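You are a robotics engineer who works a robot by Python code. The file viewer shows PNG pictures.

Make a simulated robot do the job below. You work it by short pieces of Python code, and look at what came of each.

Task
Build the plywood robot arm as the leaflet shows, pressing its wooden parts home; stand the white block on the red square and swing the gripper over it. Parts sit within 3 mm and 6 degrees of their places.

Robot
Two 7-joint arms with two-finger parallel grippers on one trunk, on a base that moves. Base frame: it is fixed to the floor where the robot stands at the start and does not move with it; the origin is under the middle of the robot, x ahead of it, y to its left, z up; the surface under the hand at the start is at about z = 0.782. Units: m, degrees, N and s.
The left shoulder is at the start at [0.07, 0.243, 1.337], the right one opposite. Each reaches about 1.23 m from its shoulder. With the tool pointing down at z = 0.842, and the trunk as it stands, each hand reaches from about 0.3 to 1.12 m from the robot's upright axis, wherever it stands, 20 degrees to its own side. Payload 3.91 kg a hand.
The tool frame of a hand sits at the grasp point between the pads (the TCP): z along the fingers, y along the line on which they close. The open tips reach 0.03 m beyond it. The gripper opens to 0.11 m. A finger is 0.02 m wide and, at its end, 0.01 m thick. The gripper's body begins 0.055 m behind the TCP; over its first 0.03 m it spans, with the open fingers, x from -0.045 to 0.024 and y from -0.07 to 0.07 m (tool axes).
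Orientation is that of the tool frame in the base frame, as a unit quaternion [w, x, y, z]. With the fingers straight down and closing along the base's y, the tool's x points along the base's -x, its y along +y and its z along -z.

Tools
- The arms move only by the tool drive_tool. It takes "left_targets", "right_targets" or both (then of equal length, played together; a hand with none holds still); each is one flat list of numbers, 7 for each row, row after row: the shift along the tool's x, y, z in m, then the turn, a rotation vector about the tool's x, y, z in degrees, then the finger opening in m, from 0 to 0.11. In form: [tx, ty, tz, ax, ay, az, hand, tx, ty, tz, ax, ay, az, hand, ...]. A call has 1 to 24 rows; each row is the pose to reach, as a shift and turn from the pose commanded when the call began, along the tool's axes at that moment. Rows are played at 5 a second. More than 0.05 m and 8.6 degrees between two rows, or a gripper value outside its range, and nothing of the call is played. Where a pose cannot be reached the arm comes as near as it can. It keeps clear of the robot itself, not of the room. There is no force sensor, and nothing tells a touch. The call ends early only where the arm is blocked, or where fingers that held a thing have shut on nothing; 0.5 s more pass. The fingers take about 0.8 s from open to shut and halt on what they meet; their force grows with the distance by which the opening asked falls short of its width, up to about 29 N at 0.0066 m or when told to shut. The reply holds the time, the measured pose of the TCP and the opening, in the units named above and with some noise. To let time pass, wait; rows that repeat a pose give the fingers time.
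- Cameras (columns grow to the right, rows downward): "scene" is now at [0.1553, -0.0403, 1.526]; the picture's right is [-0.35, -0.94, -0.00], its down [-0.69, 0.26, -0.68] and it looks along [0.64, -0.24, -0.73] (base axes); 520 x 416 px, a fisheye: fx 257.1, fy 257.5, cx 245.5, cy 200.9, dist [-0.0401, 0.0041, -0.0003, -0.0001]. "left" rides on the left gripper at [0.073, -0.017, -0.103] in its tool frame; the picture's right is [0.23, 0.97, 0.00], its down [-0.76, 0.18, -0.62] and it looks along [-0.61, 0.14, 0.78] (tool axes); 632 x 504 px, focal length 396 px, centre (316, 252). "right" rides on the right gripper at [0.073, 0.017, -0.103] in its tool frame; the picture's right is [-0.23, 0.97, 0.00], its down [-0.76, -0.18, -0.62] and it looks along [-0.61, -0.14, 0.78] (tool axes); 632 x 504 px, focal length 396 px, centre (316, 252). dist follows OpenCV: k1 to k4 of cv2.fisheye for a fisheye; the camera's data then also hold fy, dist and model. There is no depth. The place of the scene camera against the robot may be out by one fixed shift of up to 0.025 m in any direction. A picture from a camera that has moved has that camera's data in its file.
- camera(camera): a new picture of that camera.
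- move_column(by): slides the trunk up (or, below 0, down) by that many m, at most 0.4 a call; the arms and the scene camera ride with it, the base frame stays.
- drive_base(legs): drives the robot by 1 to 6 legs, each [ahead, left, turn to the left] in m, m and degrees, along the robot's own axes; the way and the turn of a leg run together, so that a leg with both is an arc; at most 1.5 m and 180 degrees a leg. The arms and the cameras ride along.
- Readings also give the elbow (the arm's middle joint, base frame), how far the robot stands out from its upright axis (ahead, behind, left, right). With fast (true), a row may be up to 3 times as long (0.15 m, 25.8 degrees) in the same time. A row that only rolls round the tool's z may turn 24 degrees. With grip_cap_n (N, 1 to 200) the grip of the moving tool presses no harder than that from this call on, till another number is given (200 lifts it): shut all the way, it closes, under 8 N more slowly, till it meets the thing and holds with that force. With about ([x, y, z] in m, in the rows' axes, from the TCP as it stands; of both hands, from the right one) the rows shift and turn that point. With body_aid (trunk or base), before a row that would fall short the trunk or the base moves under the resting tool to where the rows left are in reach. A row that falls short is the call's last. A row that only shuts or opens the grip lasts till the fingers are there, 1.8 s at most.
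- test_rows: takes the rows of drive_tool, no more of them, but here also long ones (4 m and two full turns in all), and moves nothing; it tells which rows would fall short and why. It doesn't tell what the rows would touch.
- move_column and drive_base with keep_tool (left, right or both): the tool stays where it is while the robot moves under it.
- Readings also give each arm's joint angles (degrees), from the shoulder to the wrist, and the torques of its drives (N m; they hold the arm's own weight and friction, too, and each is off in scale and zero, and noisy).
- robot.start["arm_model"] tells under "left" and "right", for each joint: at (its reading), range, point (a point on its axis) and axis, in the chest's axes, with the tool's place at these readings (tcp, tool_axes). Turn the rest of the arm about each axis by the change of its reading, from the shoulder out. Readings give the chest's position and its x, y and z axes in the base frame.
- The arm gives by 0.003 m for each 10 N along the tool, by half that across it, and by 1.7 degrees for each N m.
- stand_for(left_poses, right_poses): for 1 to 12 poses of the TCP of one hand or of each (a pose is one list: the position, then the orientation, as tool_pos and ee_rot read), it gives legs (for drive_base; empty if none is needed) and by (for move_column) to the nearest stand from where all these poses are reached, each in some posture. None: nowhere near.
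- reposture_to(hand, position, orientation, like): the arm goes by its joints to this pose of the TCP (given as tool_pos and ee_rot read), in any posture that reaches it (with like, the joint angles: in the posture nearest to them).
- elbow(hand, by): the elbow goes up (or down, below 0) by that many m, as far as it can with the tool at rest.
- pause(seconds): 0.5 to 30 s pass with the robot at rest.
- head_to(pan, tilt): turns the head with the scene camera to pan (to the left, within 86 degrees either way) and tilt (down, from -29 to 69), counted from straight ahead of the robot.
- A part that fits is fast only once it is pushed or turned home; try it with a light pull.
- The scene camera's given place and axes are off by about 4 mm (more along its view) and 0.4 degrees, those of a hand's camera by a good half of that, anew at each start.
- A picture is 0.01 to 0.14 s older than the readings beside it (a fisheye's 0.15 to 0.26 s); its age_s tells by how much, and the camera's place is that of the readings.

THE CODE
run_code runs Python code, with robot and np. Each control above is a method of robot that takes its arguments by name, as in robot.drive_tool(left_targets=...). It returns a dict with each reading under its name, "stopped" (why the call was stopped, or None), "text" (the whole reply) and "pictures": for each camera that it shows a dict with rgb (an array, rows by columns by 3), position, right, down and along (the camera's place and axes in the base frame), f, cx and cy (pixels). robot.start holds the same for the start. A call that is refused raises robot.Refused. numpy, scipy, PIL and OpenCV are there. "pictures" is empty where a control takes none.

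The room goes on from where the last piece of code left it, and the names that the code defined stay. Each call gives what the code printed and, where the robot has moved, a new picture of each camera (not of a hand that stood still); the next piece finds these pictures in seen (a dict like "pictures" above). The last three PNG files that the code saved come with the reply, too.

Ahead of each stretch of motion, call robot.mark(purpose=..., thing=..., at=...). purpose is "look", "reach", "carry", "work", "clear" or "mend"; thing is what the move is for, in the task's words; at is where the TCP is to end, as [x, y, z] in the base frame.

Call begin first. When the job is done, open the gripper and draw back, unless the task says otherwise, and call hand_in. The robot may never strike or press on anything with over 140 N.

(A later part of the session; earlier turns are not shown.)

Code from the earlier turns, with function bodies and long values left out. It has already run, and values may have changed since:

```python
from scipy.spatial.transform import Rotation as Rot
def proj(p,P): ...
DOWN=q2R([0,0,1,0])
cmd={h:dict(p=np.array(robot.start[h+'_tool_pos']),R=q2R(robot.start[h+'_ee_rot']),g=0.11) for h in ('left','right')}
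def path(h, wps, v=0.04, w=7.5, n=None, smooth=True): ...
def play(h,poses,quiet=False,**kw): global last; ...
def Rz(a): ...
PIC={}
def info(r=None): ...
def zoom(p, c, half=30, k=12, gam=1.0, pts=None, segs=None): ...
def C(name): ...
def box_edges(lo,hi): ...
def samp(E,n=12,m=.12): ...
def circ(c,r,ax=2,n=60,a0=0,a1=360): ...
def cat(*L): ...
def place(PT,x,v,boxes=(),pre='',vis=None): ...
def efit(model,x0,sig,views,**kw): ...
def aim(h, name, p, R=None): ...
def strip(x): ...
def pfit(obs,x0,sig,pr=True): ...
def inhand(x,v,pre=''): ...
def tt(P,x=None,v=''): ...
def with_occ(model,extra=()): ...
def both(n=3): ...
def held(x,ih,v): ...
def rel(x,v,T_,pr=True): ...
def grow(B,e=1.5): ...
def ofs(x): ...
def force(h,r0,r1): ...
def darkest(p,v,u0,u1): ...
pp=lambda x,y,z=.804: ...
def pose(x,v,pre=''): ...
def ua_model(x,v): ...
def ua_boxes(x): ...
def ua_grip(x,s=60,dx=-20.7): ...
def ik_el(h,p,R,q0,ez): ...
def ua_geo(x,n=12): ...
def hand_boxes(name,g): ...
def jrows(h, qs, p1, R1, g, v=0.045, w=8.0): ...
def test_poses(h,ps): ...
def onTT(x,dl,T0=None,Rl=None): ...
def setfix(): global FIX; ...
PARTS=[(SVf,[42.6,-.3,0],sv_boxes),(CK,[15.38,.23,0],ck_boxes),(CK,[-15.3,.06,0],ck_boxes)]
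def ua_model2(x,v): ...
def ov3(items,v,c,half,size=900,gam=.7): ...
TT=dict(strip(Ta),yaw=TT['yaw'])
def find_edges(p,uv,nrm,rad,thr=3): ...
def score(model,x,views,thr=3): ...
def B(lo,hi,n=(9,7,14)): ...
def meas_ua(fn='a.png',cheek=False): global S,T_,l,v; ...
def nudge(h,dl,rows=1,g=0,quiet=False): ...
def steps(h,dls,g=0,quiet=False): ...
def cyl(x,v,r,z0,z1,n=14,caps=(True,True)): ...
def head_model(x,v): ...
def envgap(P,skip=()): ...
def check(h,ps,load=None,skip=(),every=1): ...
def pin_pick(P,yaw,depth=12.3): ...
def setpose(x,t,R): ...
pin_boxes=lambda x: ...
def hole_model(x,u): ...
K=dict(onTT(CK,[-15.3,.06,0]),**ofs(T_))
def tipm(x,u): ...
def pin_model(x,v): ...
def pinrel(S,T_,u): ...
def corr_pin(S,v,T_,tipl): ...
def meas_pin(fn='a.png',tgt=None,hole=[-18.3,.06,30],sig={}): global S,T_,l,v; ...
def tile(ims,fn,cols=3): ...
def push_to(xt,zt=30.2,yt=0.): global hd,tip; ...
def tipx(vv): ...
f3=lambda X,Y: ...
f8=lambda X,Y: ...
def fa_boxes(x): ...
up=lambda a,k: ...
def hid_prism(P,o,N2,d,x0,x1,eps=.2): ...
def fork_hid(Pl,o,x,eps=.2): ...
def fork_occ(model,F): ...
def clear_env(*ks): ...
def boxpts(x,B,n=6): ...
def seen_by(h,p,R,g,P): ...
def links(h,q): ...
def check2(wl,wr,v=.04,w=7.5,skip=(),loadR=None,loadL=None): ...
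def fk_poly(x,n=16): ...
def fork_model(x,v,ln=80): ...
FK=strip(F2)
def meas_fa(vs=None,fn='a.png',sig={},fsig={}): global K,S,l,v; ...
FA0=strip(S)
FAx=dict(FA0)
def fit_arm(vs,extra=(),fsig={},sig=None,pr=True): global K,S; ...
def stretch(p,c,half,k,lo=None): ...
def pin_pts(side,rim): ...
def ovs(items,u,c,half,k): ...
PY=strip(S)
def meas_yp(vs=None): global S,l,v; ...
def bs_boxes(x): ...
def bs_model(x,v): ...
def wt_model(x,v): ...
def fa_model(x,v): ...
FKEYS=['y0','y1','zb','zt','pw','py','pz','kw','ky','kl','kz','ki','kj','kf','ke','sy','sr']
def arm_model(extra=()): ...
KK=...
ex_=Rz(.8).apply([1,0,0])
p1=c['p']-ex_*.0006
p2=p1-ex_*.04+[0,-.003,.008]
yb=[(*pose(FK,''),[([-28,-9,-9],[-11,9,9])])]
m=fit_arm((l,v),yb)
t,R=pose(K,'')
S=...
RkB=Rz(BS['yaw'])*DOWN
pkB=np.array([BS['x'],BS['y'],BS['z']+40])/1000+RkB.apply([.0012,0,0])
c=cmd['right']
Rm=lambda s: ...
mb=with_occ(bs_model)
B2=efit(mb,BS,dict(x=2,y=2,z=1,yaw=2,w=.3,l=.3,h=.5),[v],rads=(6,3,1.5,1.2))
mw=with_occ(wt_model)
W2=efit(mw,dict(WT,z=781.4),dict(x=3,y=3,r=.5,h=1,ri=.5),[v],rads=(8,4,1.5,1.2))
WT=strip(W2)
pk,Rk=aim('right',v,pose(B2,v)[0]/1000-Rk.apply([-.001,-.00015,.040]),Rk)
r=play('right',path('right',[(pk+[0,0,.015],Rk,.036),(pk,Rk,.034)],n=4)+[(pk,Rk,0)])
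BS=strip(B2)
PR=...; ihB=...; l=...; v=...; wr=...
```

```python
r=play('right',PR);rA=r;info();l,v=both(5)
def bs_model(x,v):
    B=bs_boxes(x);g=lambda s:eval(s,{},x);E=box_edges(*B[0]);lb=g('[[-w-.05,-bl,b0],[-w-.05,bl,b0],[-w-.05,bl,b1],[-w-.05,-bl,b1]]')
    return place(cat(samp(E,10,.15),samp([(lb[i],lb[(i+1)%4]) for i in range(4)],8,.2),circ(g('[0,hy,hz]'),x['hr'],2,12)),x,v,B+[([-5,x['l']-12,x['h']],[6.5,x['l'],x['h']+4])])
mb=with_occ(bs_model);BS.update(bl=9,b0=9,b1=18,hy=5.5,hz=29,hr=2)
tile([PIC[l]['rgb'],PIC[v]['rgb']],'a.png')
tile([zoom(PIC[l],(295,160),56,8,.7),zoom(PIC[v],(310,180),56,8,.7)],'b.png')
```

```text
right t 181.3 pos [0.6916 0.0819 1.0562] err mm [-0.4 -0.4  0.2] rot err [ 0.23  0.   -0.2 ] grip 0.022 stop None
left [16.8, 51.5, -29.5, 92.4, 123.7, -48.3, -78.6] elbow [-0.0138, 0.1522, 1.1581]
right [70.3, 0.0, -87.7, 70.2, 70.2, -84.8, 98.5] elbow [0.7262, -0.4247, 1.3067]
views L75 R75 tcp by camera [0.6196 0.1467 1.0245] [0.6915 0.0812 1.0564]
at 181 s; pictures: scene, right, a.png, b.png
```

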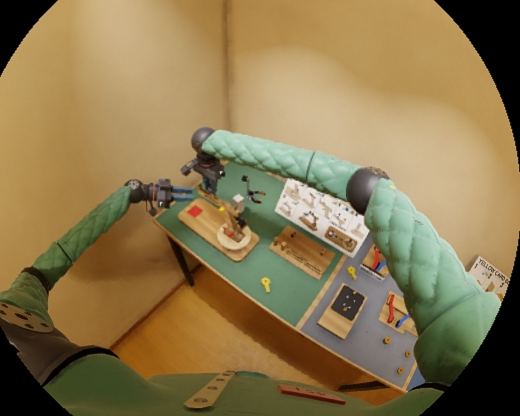

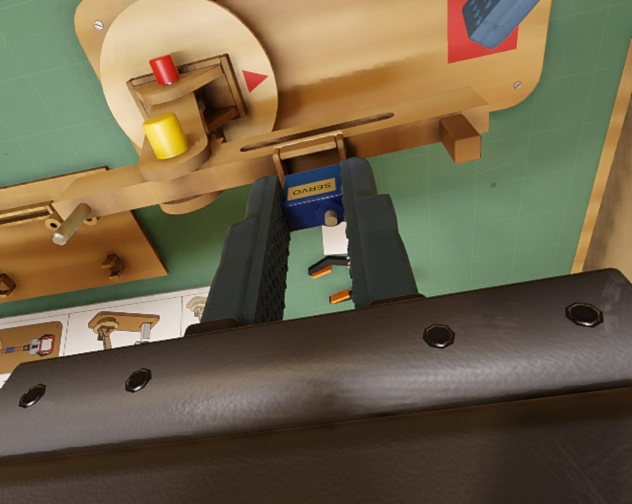

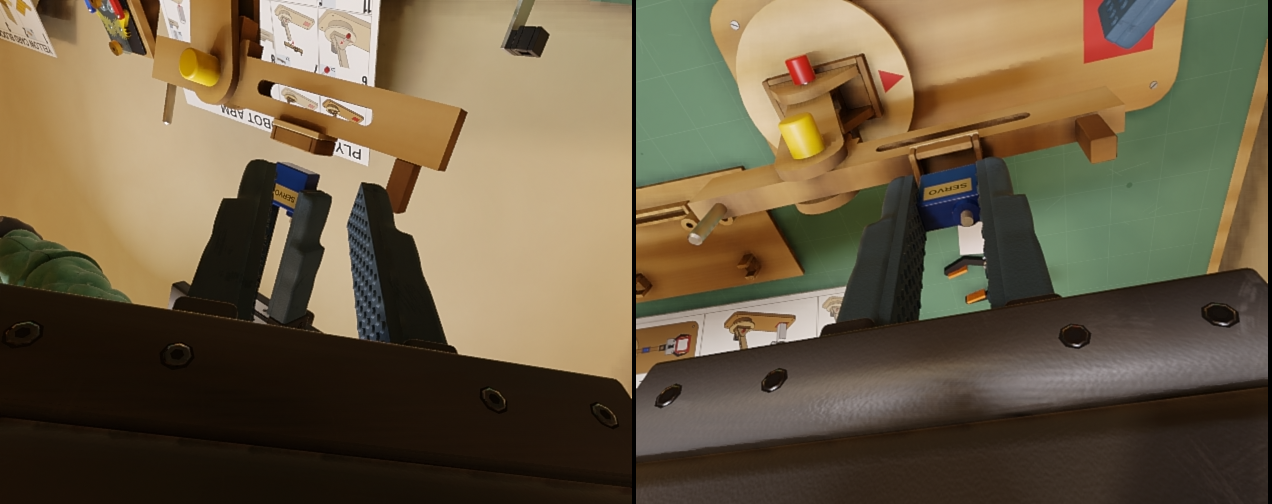

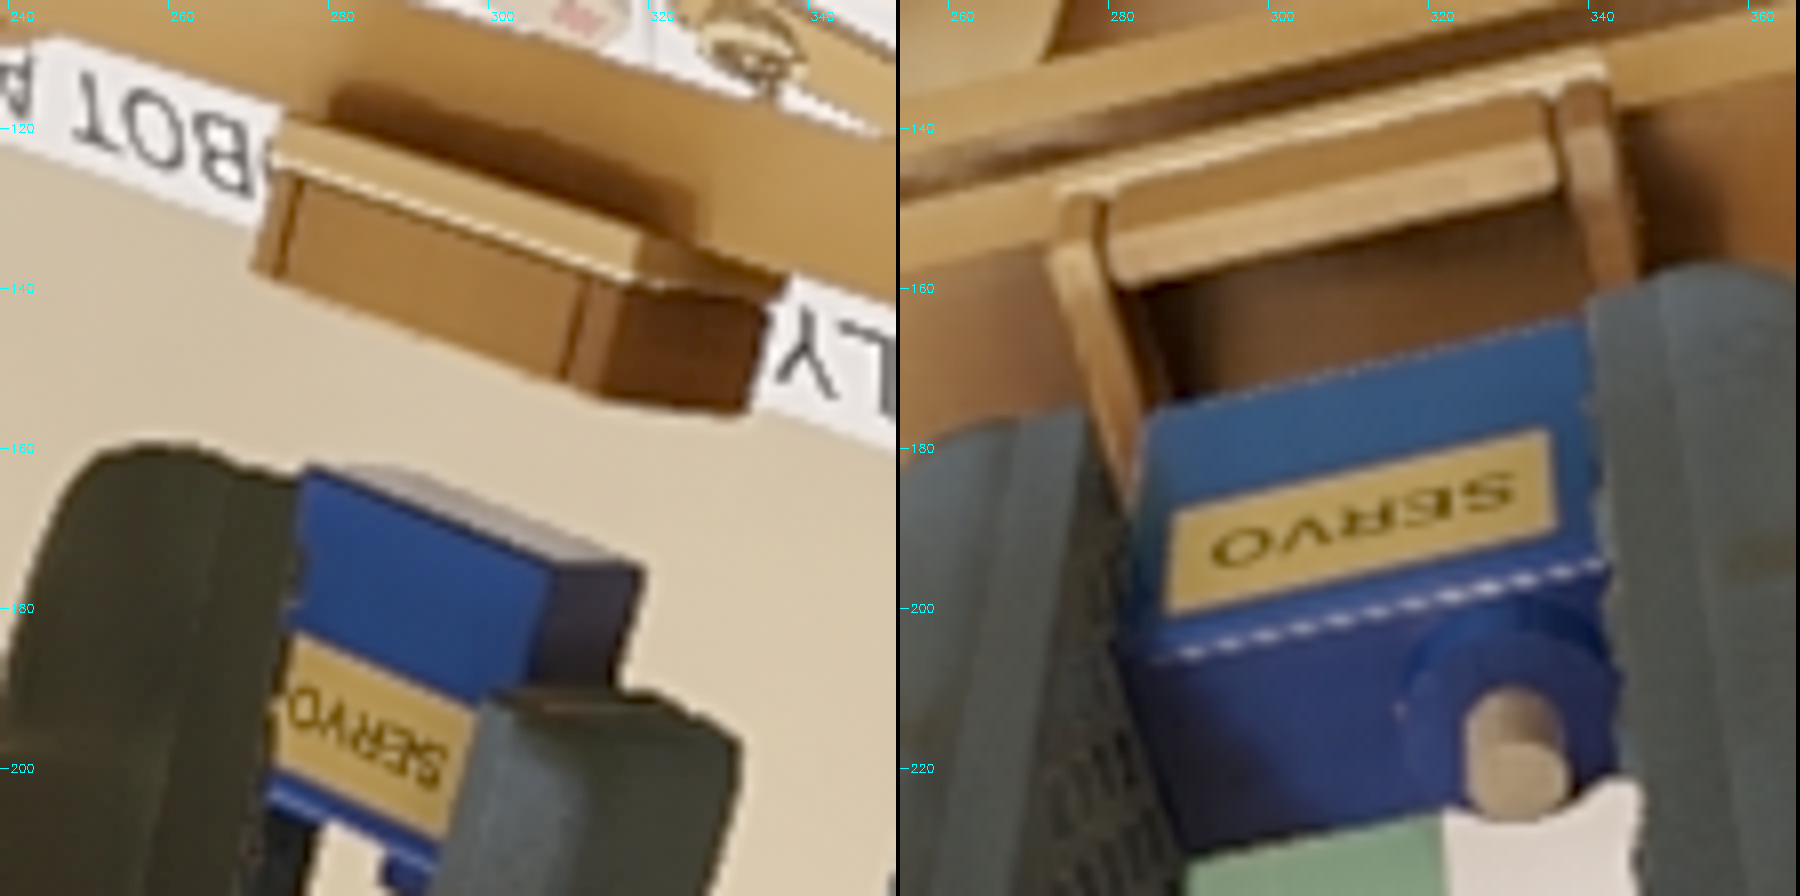

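```python
OV=[0,-.5,-.5];OL=[2,-2.3,0]
S0_=held(BS,(np.array([-1.8,-.1,39.]),ihB[1]),v);m=fit_arm((l,v),yb+[(*pose(S0_,''),grow(bs_boxes(S0_),2))])
S=pfit([(v,'[-w,-l,0]',(284.3,175.3)),(v,'[-w,-bl,b0]',(288,188)),(v,'[-w,bl,b0]',(335,177.5)),(v,'[-w,bl,b1]',(336.2,190)),(v,'[-w,-bl,b1]',(286.9,201.2)),(v,'[w,-l,h]',(289.7,231.6)),(v,'[0,hy,hz]',(331.4,221.5)),(v,'[-w,-l,h]',(280.5,206.5)),
 (l,'[-w,-l,0]',(277,162)),(l,'[-w,l,0]',(307.7,174.5)),(l,'[w,l,0]',(319.6,174.4)),(l,'[-w,-bl,b0]',(276,182.8)),(l,'[-w,bl,b0]',(299,192.8))],dict(S0_,**ofs(K)),dict(x=3,y=3,z=3,yaw=.5,ry=1,rx=.3,bl=2,b0=3,b1=3,hy=2,hz=3,h=1,w=.3,l=.3))
BS=strip(S);ihB=inhand(S,v)
def meas_on(model,boxes,X,ih,h='right',vs=None,sig=None,tgt=[0,0,0],half=(45,56),cz=8,extra=()):
    global S,l,v,m
    vs=vs or both(5);l,v=vs;u=v if h=='right' else l;S0_=held(X,ih,u)
    m=fit_arm(vs,yb+list(extra)+[(*pose(S0_,''),grow(boxes(S0_),1.5))],pr=False);print('yaw',round(K['yaw'],2),'rx',round(K['rx'],2),{k:round(float(a),2) for k,a in ofs(K).items()})
    for k in 'xyz': S0_[k]-=K['o'+k+u]
    def ms(x,w): return with_occ(model,[(*pose(K,w),grow(fa_boxes(FA0),.6))])(x,w)
    S0_.update(ofs(K));print('by grip',(rel(S0_,u,K,False)[0]-tgt).round(2))
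    S=efit(ms,S0_,sig or dict(x=1,y=1,z=1,yaw=.5,ry=.5,rx=.3),vs,rads=(2,1.5,1.2),thr=1.5,pr=bool(sig))
    d,R=rel(S,u,K,False);print('off target',(d-tgt).round(2),'rx ry yaw',R.as_euler('ZYX',degrees=True)[::-1].round(2),score(ms,S,vs,1.5),'in hand',inhand(S,u)[0].round(2))
    tile([ov3([(ms,S),(m,K)],w,proj(C(w),tt([0,0,cz],S,w))[0],hf,900) for w,hf in zip(vs,half)],'a.png');return d-tgt
tgB=np.array([0,FA0['ky'],FA0['kf']])
meas_on(bs_model,bs_boxes,BS,ihB,vs=(l,v),tgt=tgB,sig=dict(x=1,y=1,z=1,yaw=.5,ry=.5,rx=.3,w=.2,l=.2,h=.3,hr=.3,hz=.5,hy=.3))
```

```text
yaw=0.44(0.03) rx=0.04(0.04) oxL75=2.86(0.13) oyL75=-2.97(0.10) ozL75=-0.30(0.05) oxR75=-0.53(0.05) oyR75=-1.99(0.04) ozR75=-1.83(0.10)
{'L75': (302, 0.16), 'R75': (391, 0.23)}
arm score [0.95, 0.86]
x=693.65(0.18) y=83.05(0.10) z=1018.38(0.15) yaw=0.88(0.36) ry=0.39(0.62) rx=0.22(0.24) bl=8.96(0.09) b0=10.92(0.23) b1=20.12(0.43) hy=5.68(0.20) hz=30.29(0.55) h=23.00(0.41) w=5.66(0.12) l=11.13(0.11)
 res [ 0.2  0.1  0.4  0.  -0.1  0.3 -0.2  0.3  0.2 -0.3 -0.   0.  -0.  -0.   0.3 -0.1 -0.6 -0.3  0.1 -0.1  0.2  0.4 -1.3 -0.6  0.4  0.2]
arm score [0.95, 0.86]
yaw 0.44 rx 0.04 {'oxL75': 2.86, 'oyL75': -2.97, 'ozL75': -0.3, 'oxR75': -0.53, 'oyR75': -1.99, 'ozR75': -1.83}
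by grip [ 0.66  0.95 18.33]
x=693.90(0.12) y=82.97(0.10) z=1018.22(0.08) yaw=0.93(0.38) ry=0.29(0.28) rx=0.20(0.25) w=5.74(0.09) l=11.19(0.09) h=23.07(0.15) hr=2.07(0.11) hz=30.39(0.28) hy=5.64(0.16)
{'L75': (70, 0.4), 'R75': (95, 0.11)}
off target [ 0.91  0.88 18.17] rx ry yaw [0.15 0.34 0.49] [0.78, 0.88] in hand [-1.82 -0.41 40.05]
at 181 s; pictures: a.png
```

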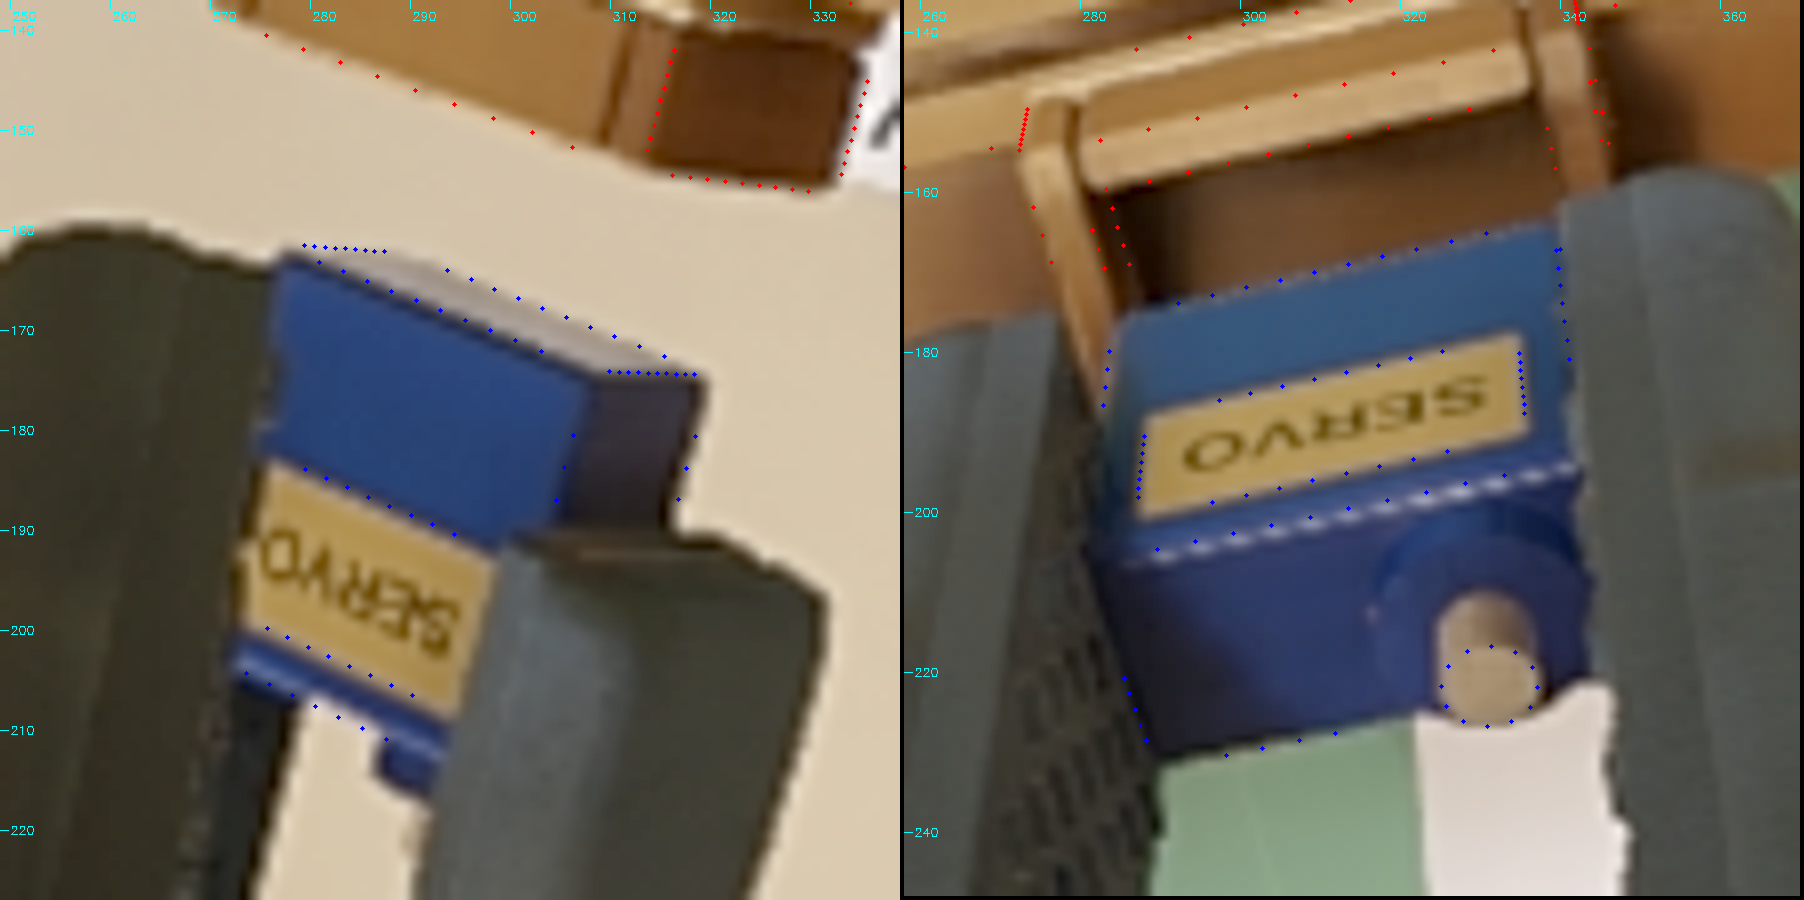

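```python
BS=strip(S);ihB=inhand(S,v);OV=[K['o'+k+v] for k in 'xyz'];OL=[K['o'+k+l] for k in 'xyz']
r=steps('right',[[-.6,-.6,-4],[-.8,-.8,-7.5],[-.8,-.8,-9]]);rA=r
d=meas_on(bs_model,bs_boxes,BS,ihB,tgt=tgB)
```

```text
right t 182.2 pos [0.6895 0.0811 1.0476] err mm [-1.7 -0.4  0.6] rot err [ 0.23  0.   -0.2 ] grip 0.022 stop None
views L76 R76 tcp by camera [0.6195 0.1468 1.0245] [0.6876 0.0812 1.0473]
arm score [0.94, 0.86]
yaw 0.47 rx 0.03 {'oxL76': 2.7, 'oyL76': -2.8, 'ozL76': -0.28, 'oxR76': -2.51, 'oyR76': -1.6, 'ozR76': -2.15}
by grip [-1.02  0.41  9.33]
off target [-1.05  0.42  9.45] rx ry yaw [0.02 0.13 0.49] [0.73, 0.94] in hand [-1.79 -0.39 39.93]
at 182 s; pictures: scene, right, a.png
```

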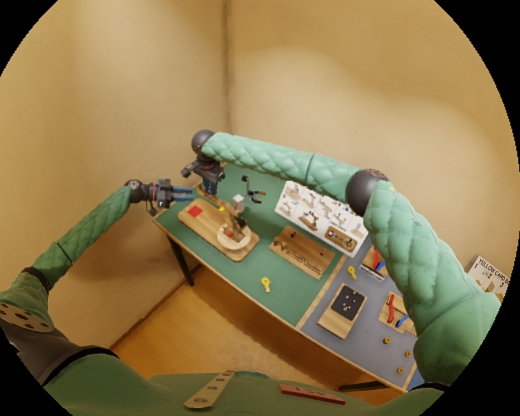

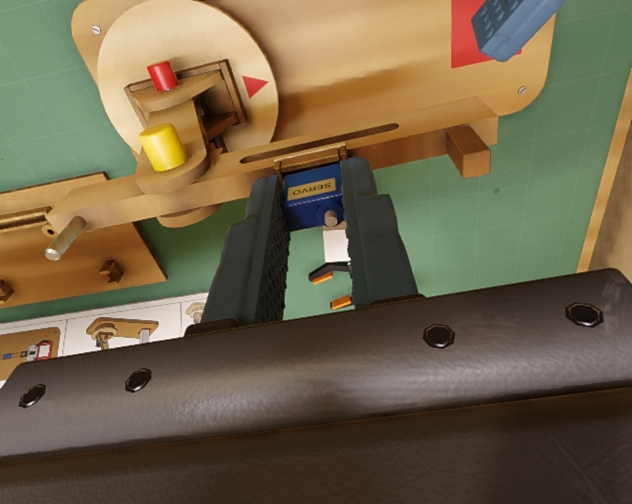

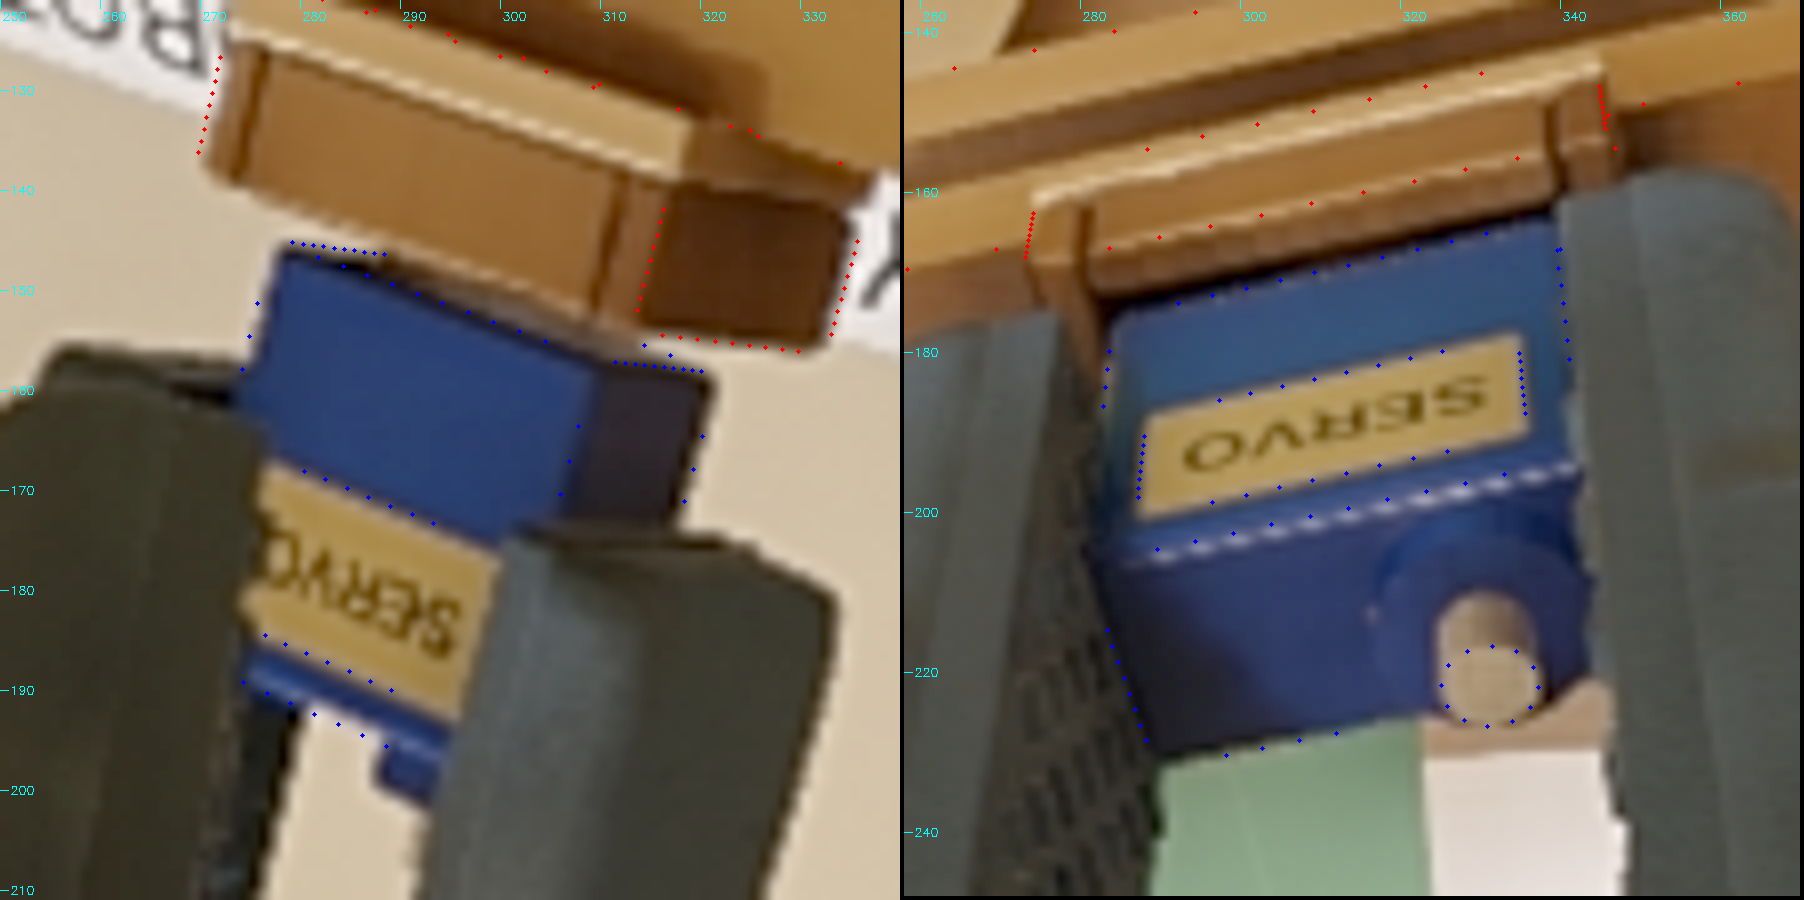

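```python
r=steps('right',[[.8,-.35,-.6],[.8,-.35,-1.6],[.8,-.35,-3],[.8,-.35,-4.4]]);force('right',rA,r)
d=meas_on(bs_model,bs_boxes,BS,ihB,tgt=tgB)
```

```text
right t 183.3 pos [0.6914 0.0815 1.0433] err mm [-0.6  0.4  0.7] rot err [ 0.23  0.   -0.2 ] grip 0.022 stop None
dtorque [ 0.24  1.16 -0.3  -0.57 -0.01  0.    0.16] push N [ 0.4 -0.1 -0.6]
views L77 R77 tcp by camera [0.6194 0.1469 1.0244] [0.6905 0.0816 1.0419]
arm score [0.96, 0.88]
yaw 0.19 rx 0.04 {'oxL77': 2.96, 'oyL77': -2.92, 'ozL77': -0.34, 'oxR77': -0.99, 'oyR77': -0.71, 'ozR77': -2.79}
by grip [0.09 0.01 4.61]
off target [-0.06  0.07  4.92] rx ry yaw [0.18 0.2  0.73] [0.87, 0.97] in hand [-1.67 -0.34 39.74]
at 183 s; pictures: scene, right, a.png
```

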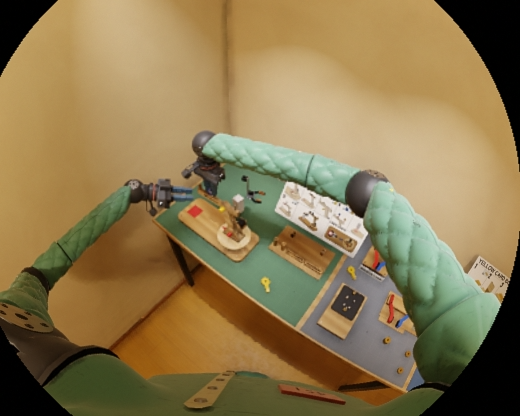

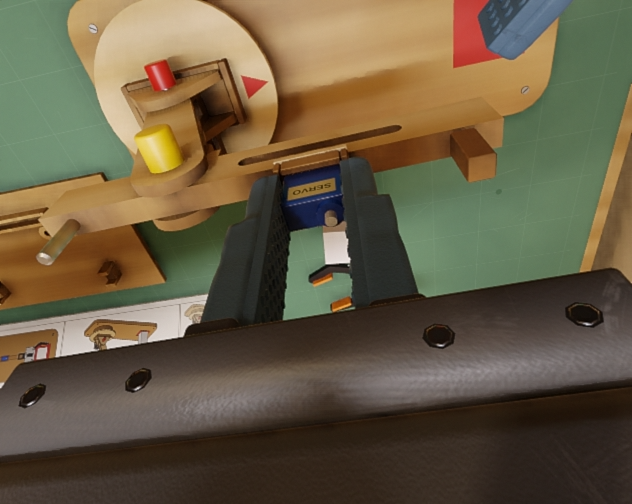

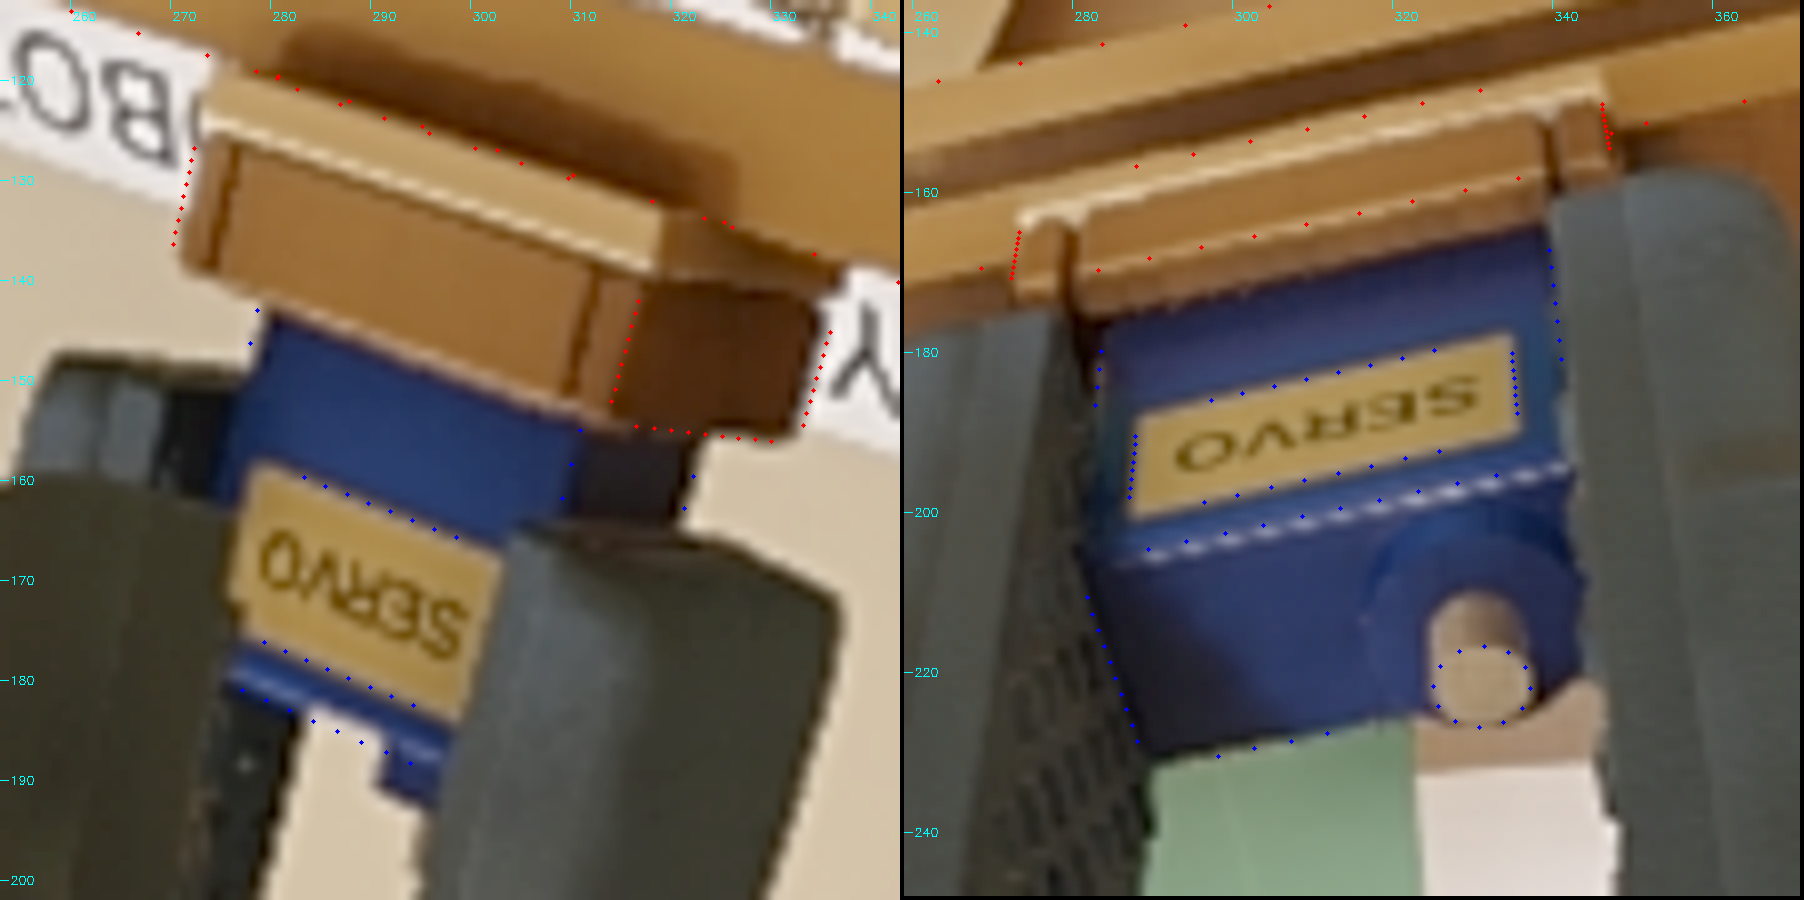

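```python
r=steps('right',[[0,0,-2.2],[0,0,-4.3],[0,0,-5.7]]);force('right',rA,r)
d=meas_on(bs_model,bs_boxes,BS,ihB,tgt=tgB)
```

```text
right t 184.3 pos [0.6928 0.081  1.0378] err mm [ 0.8 -0.1  0.9] rot err [ 0.23 -0.11 -0.2 ] grip 0.022 stop None
dtorque [-2.95  0.2  -1.31 -1.92  0.19 -0.17  0.  ] push N [-0.2 -0.9 -3.5]
views L78 R78 tcp by camera [0.6194 0.1468 1.0245] [0.6902 0.0797 1.0365]
arm score [0.97, 0.84]
yaw 0.17 rx -0.0 {'oxL78': 2.96, 'oyL78': -2.92, 'ozL78': -0.37, 'oxR78': -1.21, 'oyR78': -2.16, 'ozR78': -3.18}
by grip [ 0.   -0.47 -0.4 ]
off target [-0.1  -0.42 -0.1 ] rx ry yaw [0.24 0.06 0.8 ] [0.85, 0.92] in hand [-1.71 -0.35 39.75]
at 184 s; pictures: scene, right, a.png
```

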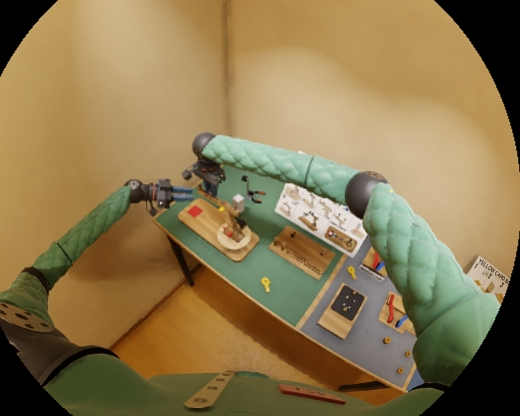

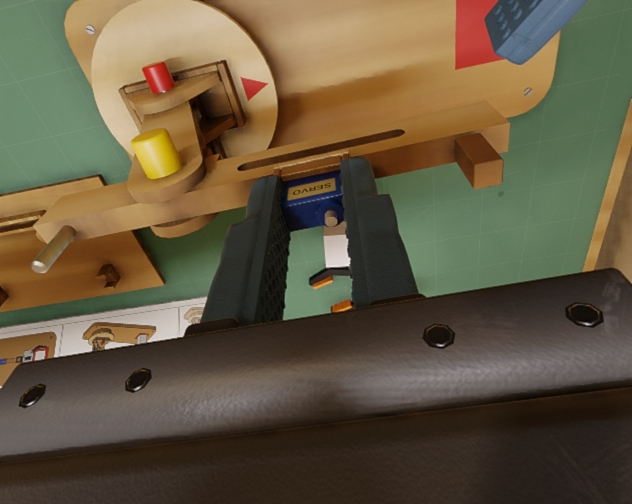

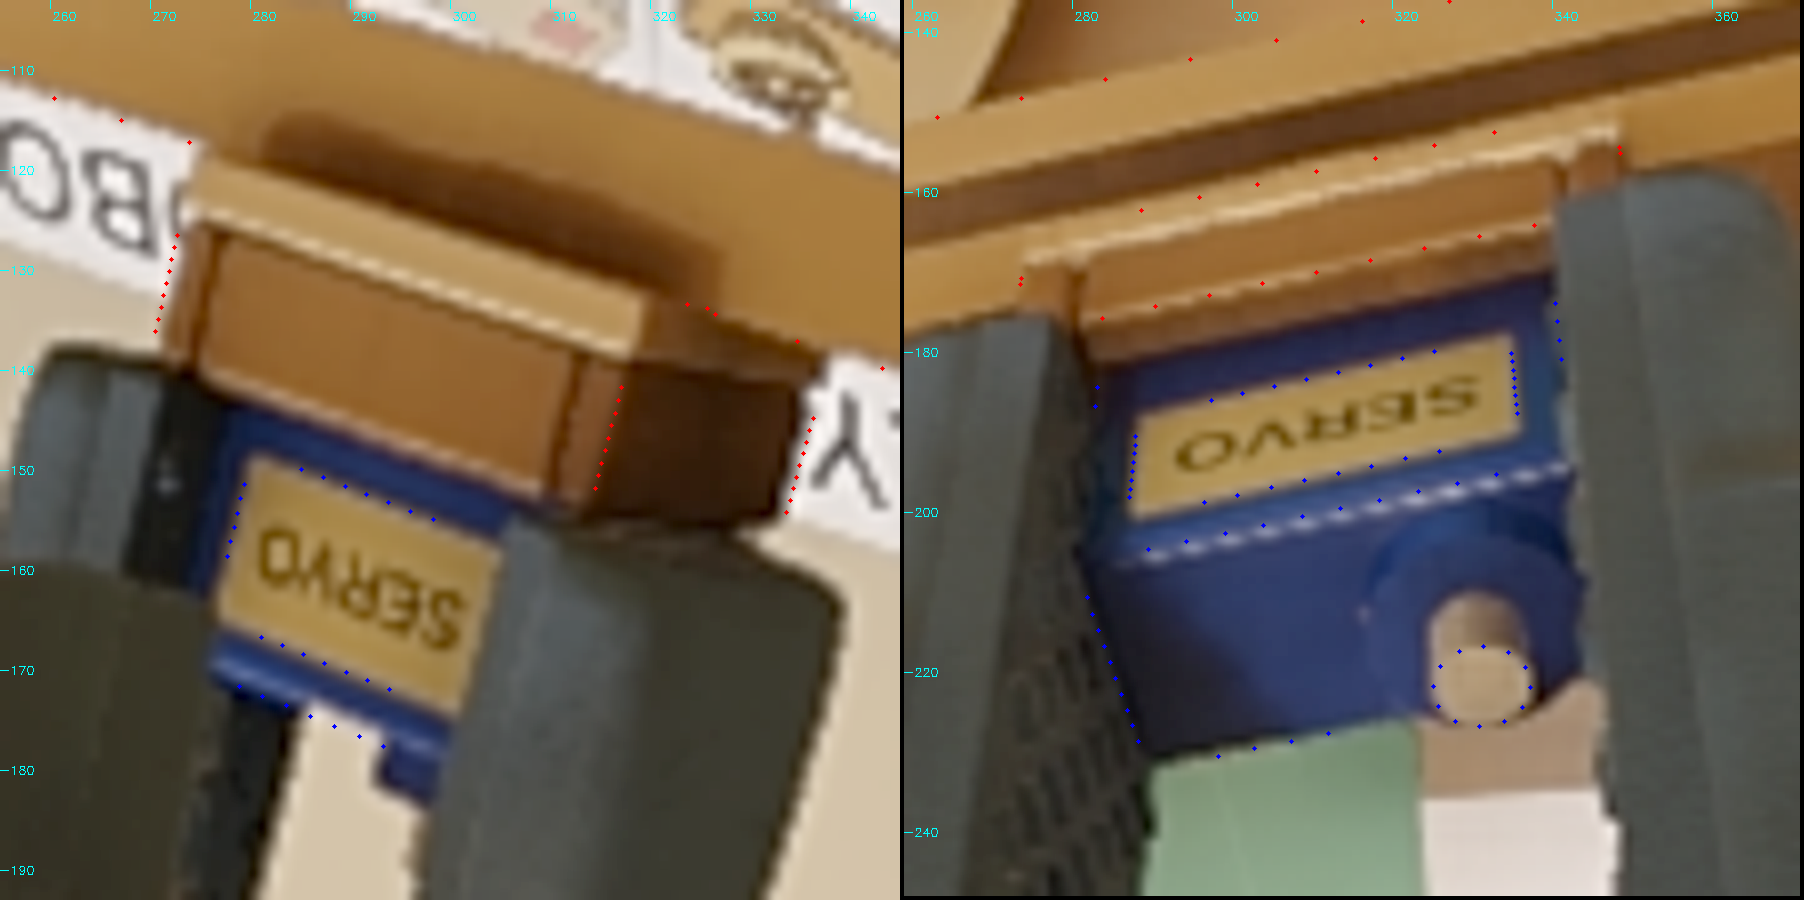

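```python
c=cmd['right'];p0=c['p']+[0,0,.0006];p2=p0+[.008,-.004,.048]
robot.mark(purpose='clear',thing='blue servo',at=[float(a) for a in p2])
r=play('right',[(p0,c['R'],.036),(p0+[0,0,.009],c['R'],.036),(p0+[0,0,.03],c['R'],.04),(p2,c['R'],.044)])
TT['yaw']=.1;PARTS.append((dict(),[0,35.6+65.4,149.85+16.6],lambda x:[([-6,-11.5,0],[6,11.5,31])]));setfix();FK['yaw']=.2
l,v=both(4);m=fit_arm((l,v),yb+[(*pose(FK,''),[([-8,52,20],[8,79,49])])]);t,R=pose(K,'')
ms=lambda x,w:with_occ(bs_model,[(*pose(K,w),grow(fa_boxes(FA0),.6))])(x,w)
S=efit(ms,dict(setpose(BS,t+R.apply(tgB),R),**ofs(K)),dict(x=1,y=1,z=1,yaw=1,rx=1,ry=1),(l,v),rads=(2,1.5,1.2),thr=1.5);print(rel(S,v,K)[0]-tgB)
tile([ov3([(ms,S),(m,K)],w,proj(C(w),tt([0,0,10],S,w))[0],45,900) for w in(l,v)],'a.png')
RkW=Rz(0)*DOWN;pkW=pose(WT,'')[0]/1000-RkW.apply([-.001,0,.038])+[.001,0,0]
wr=[((.745,-.02,1.09),None,None),((.74,-.15,1.06),None,None),((.668,-.72,.92),RkW,None),(pkW+[0,0,.055],RkW,None),(pkW+[0,0,.03],RkW,.044)]
PL,PR=check2([(None,None,None)],wr,v=.047);test_poses('right',PR)
```

```text
right t 186.0 pos [0.6979 0.0766 1.0875] err mm [-2.1 -0.5  2. ] rot err [ 0.23  0.   -0.09] grip 0.0437 stop None
views L79 R79 tcp by camera [0.6196 0.1467 1.0245] [0.6985 0.0782 1.0858]
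yaw=0.15(0.03) rx=0.03(0.04) oxL79=3.06(0.13) oyL79=-2.92(0.10) ozL79=-0.33(0.06) oxR79=-0.24(0.05) oyR79=-0.51(0.04) ozR79=-2.72(0.13)
{'L79': (280, 0.17), 'R79': (380, 0.22)}
arm score [0.96, 0.87]
x=693.14(0.19) y=82.18(0.15) z=999.98(0.10) yaw=0.68(0.47) rx=-0.07(0.44) ry=0.15(0.50)
{'L79': (72, 0.25), 'R79': (92, 0.18)}
R79 rel mm [-0.21 65.48 16.58] rx ry yaw [-0.1   0.19  0.53]
[-0.2096  0.0664 -0.0506]
0 L (30, 'part4') R (25, 'part7') hands 78 links 181 elb [-0.01  0.16  1.15] [ 0.74 -0.44  1.32] 0.0 
1 L (30, 'part4') R (41, 'part7') hands 117 links 224 elb [-0.01  0.16  1.15] [ 0.76 -0.48  1.32] 0.0 
2 L (30, 'part4') R (56, 'part4') hands 154 links 262 elb [-0.01  0.16  1.15] [ 0.78 -0.53  1.32] 0.0 
3 L (30, 'part4') R (46, 'part4') hands 176 links 276 elb [-0.01  0.16  1.15] [ 0.79 -0.57  1.31] 0.0 
4 L (30, 'part4') R (64, 'part4') hands 201 links 295 elb [-0.01  0.16  1.15] [ 0.8  -0.61  1.31] 0.0 
5 L (30, 'part4') R (94, 'part4') hands 231 links 319 elb [-0.01  0.16  1.15] [ 0.8  -0.66  1.3 ] 0.0 
6 L (30, 'part4') R (127, 'part4') hands 266 links 346 elb [-0.01  0.16  1.15] [ 0.8 -0.7  1.3] 0.0 
7 L (30, 'part4') R (160, 'part4') hands 303 links 376 elb [-0.01  0.16  1.15] [ 0.8  -0.74  1.3 ] 0.0 
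8 L (30, 'part4') R (195, 'part4') hands 343 links 385 elb [-0.01  0.16  1.15] [ 0.79 -0.79  1.3 ] 0.0 
9 L (30, 'part4') R (189, 'clawbase') hands 384 links 385 elb [-0.01  0.16  1.15] [ 0.78 -0.83  1.3 ] 0.0 
10 L (30, 'part4') R (155, 'clawbase') hands 426 links 385 elb [-0.01  0.16  1.15] [ 0.77 -0.87  1.31] 0.0 
11 L (30, 'part4') R (129, 'clawbase') hands 469 links 385 elb [-0.01  0.16  1.15] [ 0.75 -0.91  1.32] 0.0 
12 L (30, 'part4') R (115, 'clawbase') hands 512 links 385 elb [-0.01  0.16  1.15] [ 0.74 -0.95  1.33] 0.0 
13 L (30, 'part4') R (104, 'clawbase') hands 556 links 385 elb [-0.01  0.16  1.15] [ 0.72 -0.99  1.34] 0.0 
14 L (30, 'part4') R (93, 'clawbase') hands 600 links 385 elb [-0.01  0.16  1.15] [ 0.7  -1.02  1.35] 0.0 
15 L (30, 'part4') R (82, 'clawbase') hands 645 links 385 elb [-0.01  0.16  1.15] [ 0.67 -1.05  1.37] 0.0 
16 L (30, 'part4') R (71, 'clawbase') hands 689 links 385 elb [-0.01  0.16  1.15] [ 0.65 -1.08  1.39] 0.0 
17 L (30, 'part4') R (70, 'clawbase') hands 734 links 385 elb [-0.01  0.16  1.15] [ 0.63 -1.11  1.4 ] 0.0 
18 L (30, 'part4') R (62, 'clawtray') hands 773 links 385 elb [-0.01  0.16  1.15] [ 0.61 -1.12  1.41] 0.0 
19 L (30, 'part4') R (47, 'clawtray') hands 807 links 385 elb [-0.01  0.16  1.15] [ 0.61 -1.12  1.41] 0.0 
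20 L (30, 'part4') R (37, 'table') hands 807 links 385 elb [-0.01  0.16  1.15] [ 0.61 -1.12  1.4 ] 0.0 
[ 18.  51. -30.  91. 123. -49. -79.] [  45.   81. -104.  120.   46.  -47.   86.]
every row is in reach
at 186 s; pictures: scene, right, a.png
```

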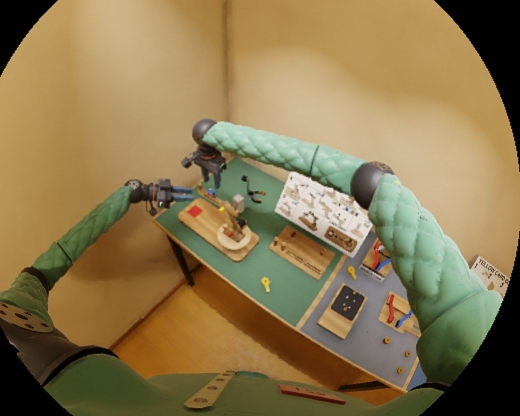

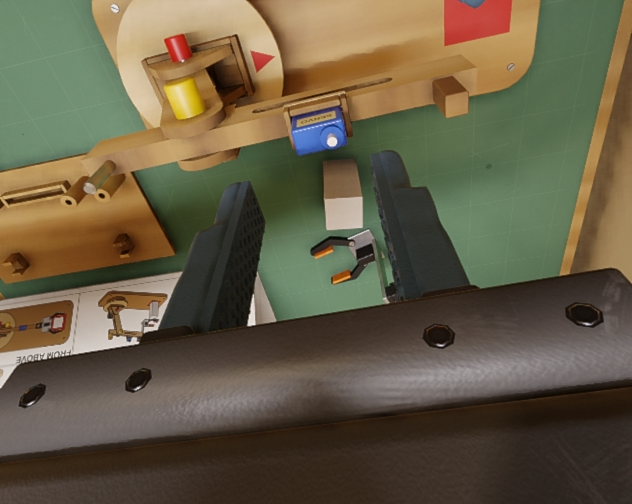

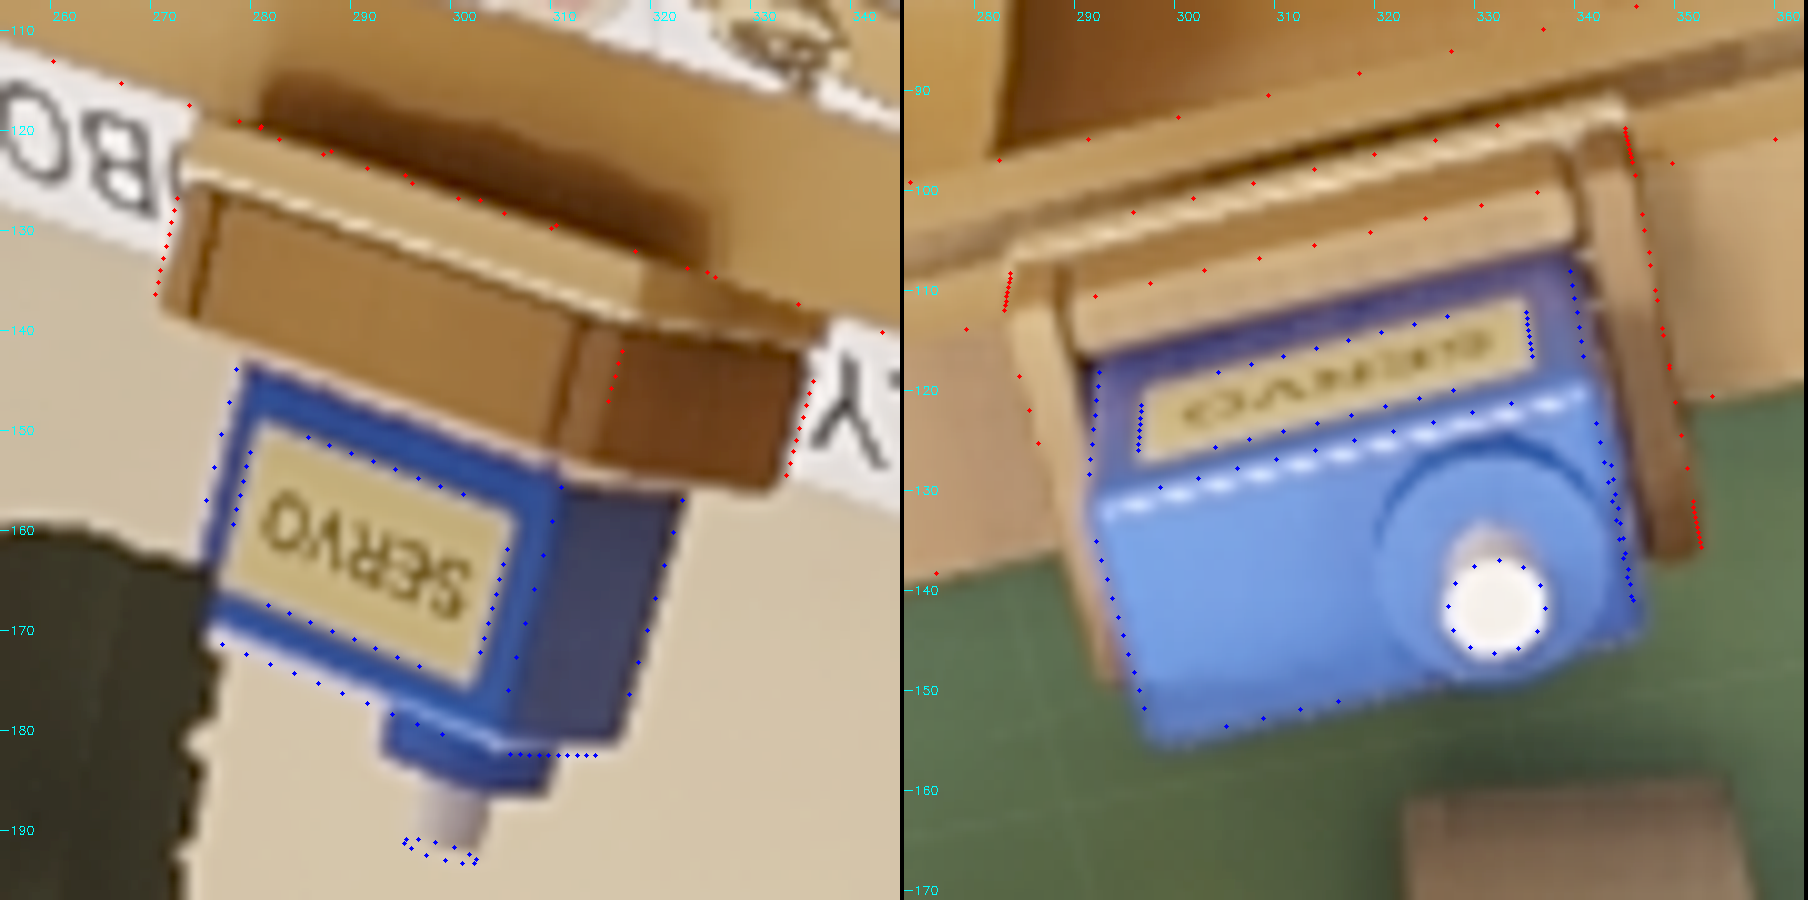

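```python
robot.mark(purpose='reach',thing='brass weight',at=[float(a) for a in pkW])
r=play('right',PR);info();l,v=both(4)
W3=efit(mw,WT,dict(x=3,y=3,z=1.5),[v],rads=(8,4,1.5,1.2));print(inhand(W3,v)[0],score(mw,W3,[v]))
tile([ov3([(mw,W3)],v,proj(C(v),tt([0,0,11],W3))[0],50,900)],'a.png')
```

```text
right t 191.4 pos [ 0.658  -0.771   0.8488] err mm [-3.9  1.5 -0.6] rot err [ 0.34  0.   -0.23] grip 0.0437 stop None
left [17.1, 51.1, -29.4, 91.3, 124.0, -49.1, -79.1] elbow [-0.0111, 0.1513, 1.1606]
right [45.6, 80.7, -104.6, 121.1, 43.7, -47.7, 88.5] elbow [0.616, -1.1248, 1.3944]
views L80 R80 tcp by camera [0.6194 0.1454 1.0261] [ 0.6583 -0.7709  0.8473]
x=661.60(0.25) y=-772.45(0.08) z=780.02(0.51)
{'R80': (84, 0.09)}
[-3.2504 -1.9265 67.2898] [0.92]
at 191 s; pictures: scene, right, a.png
```

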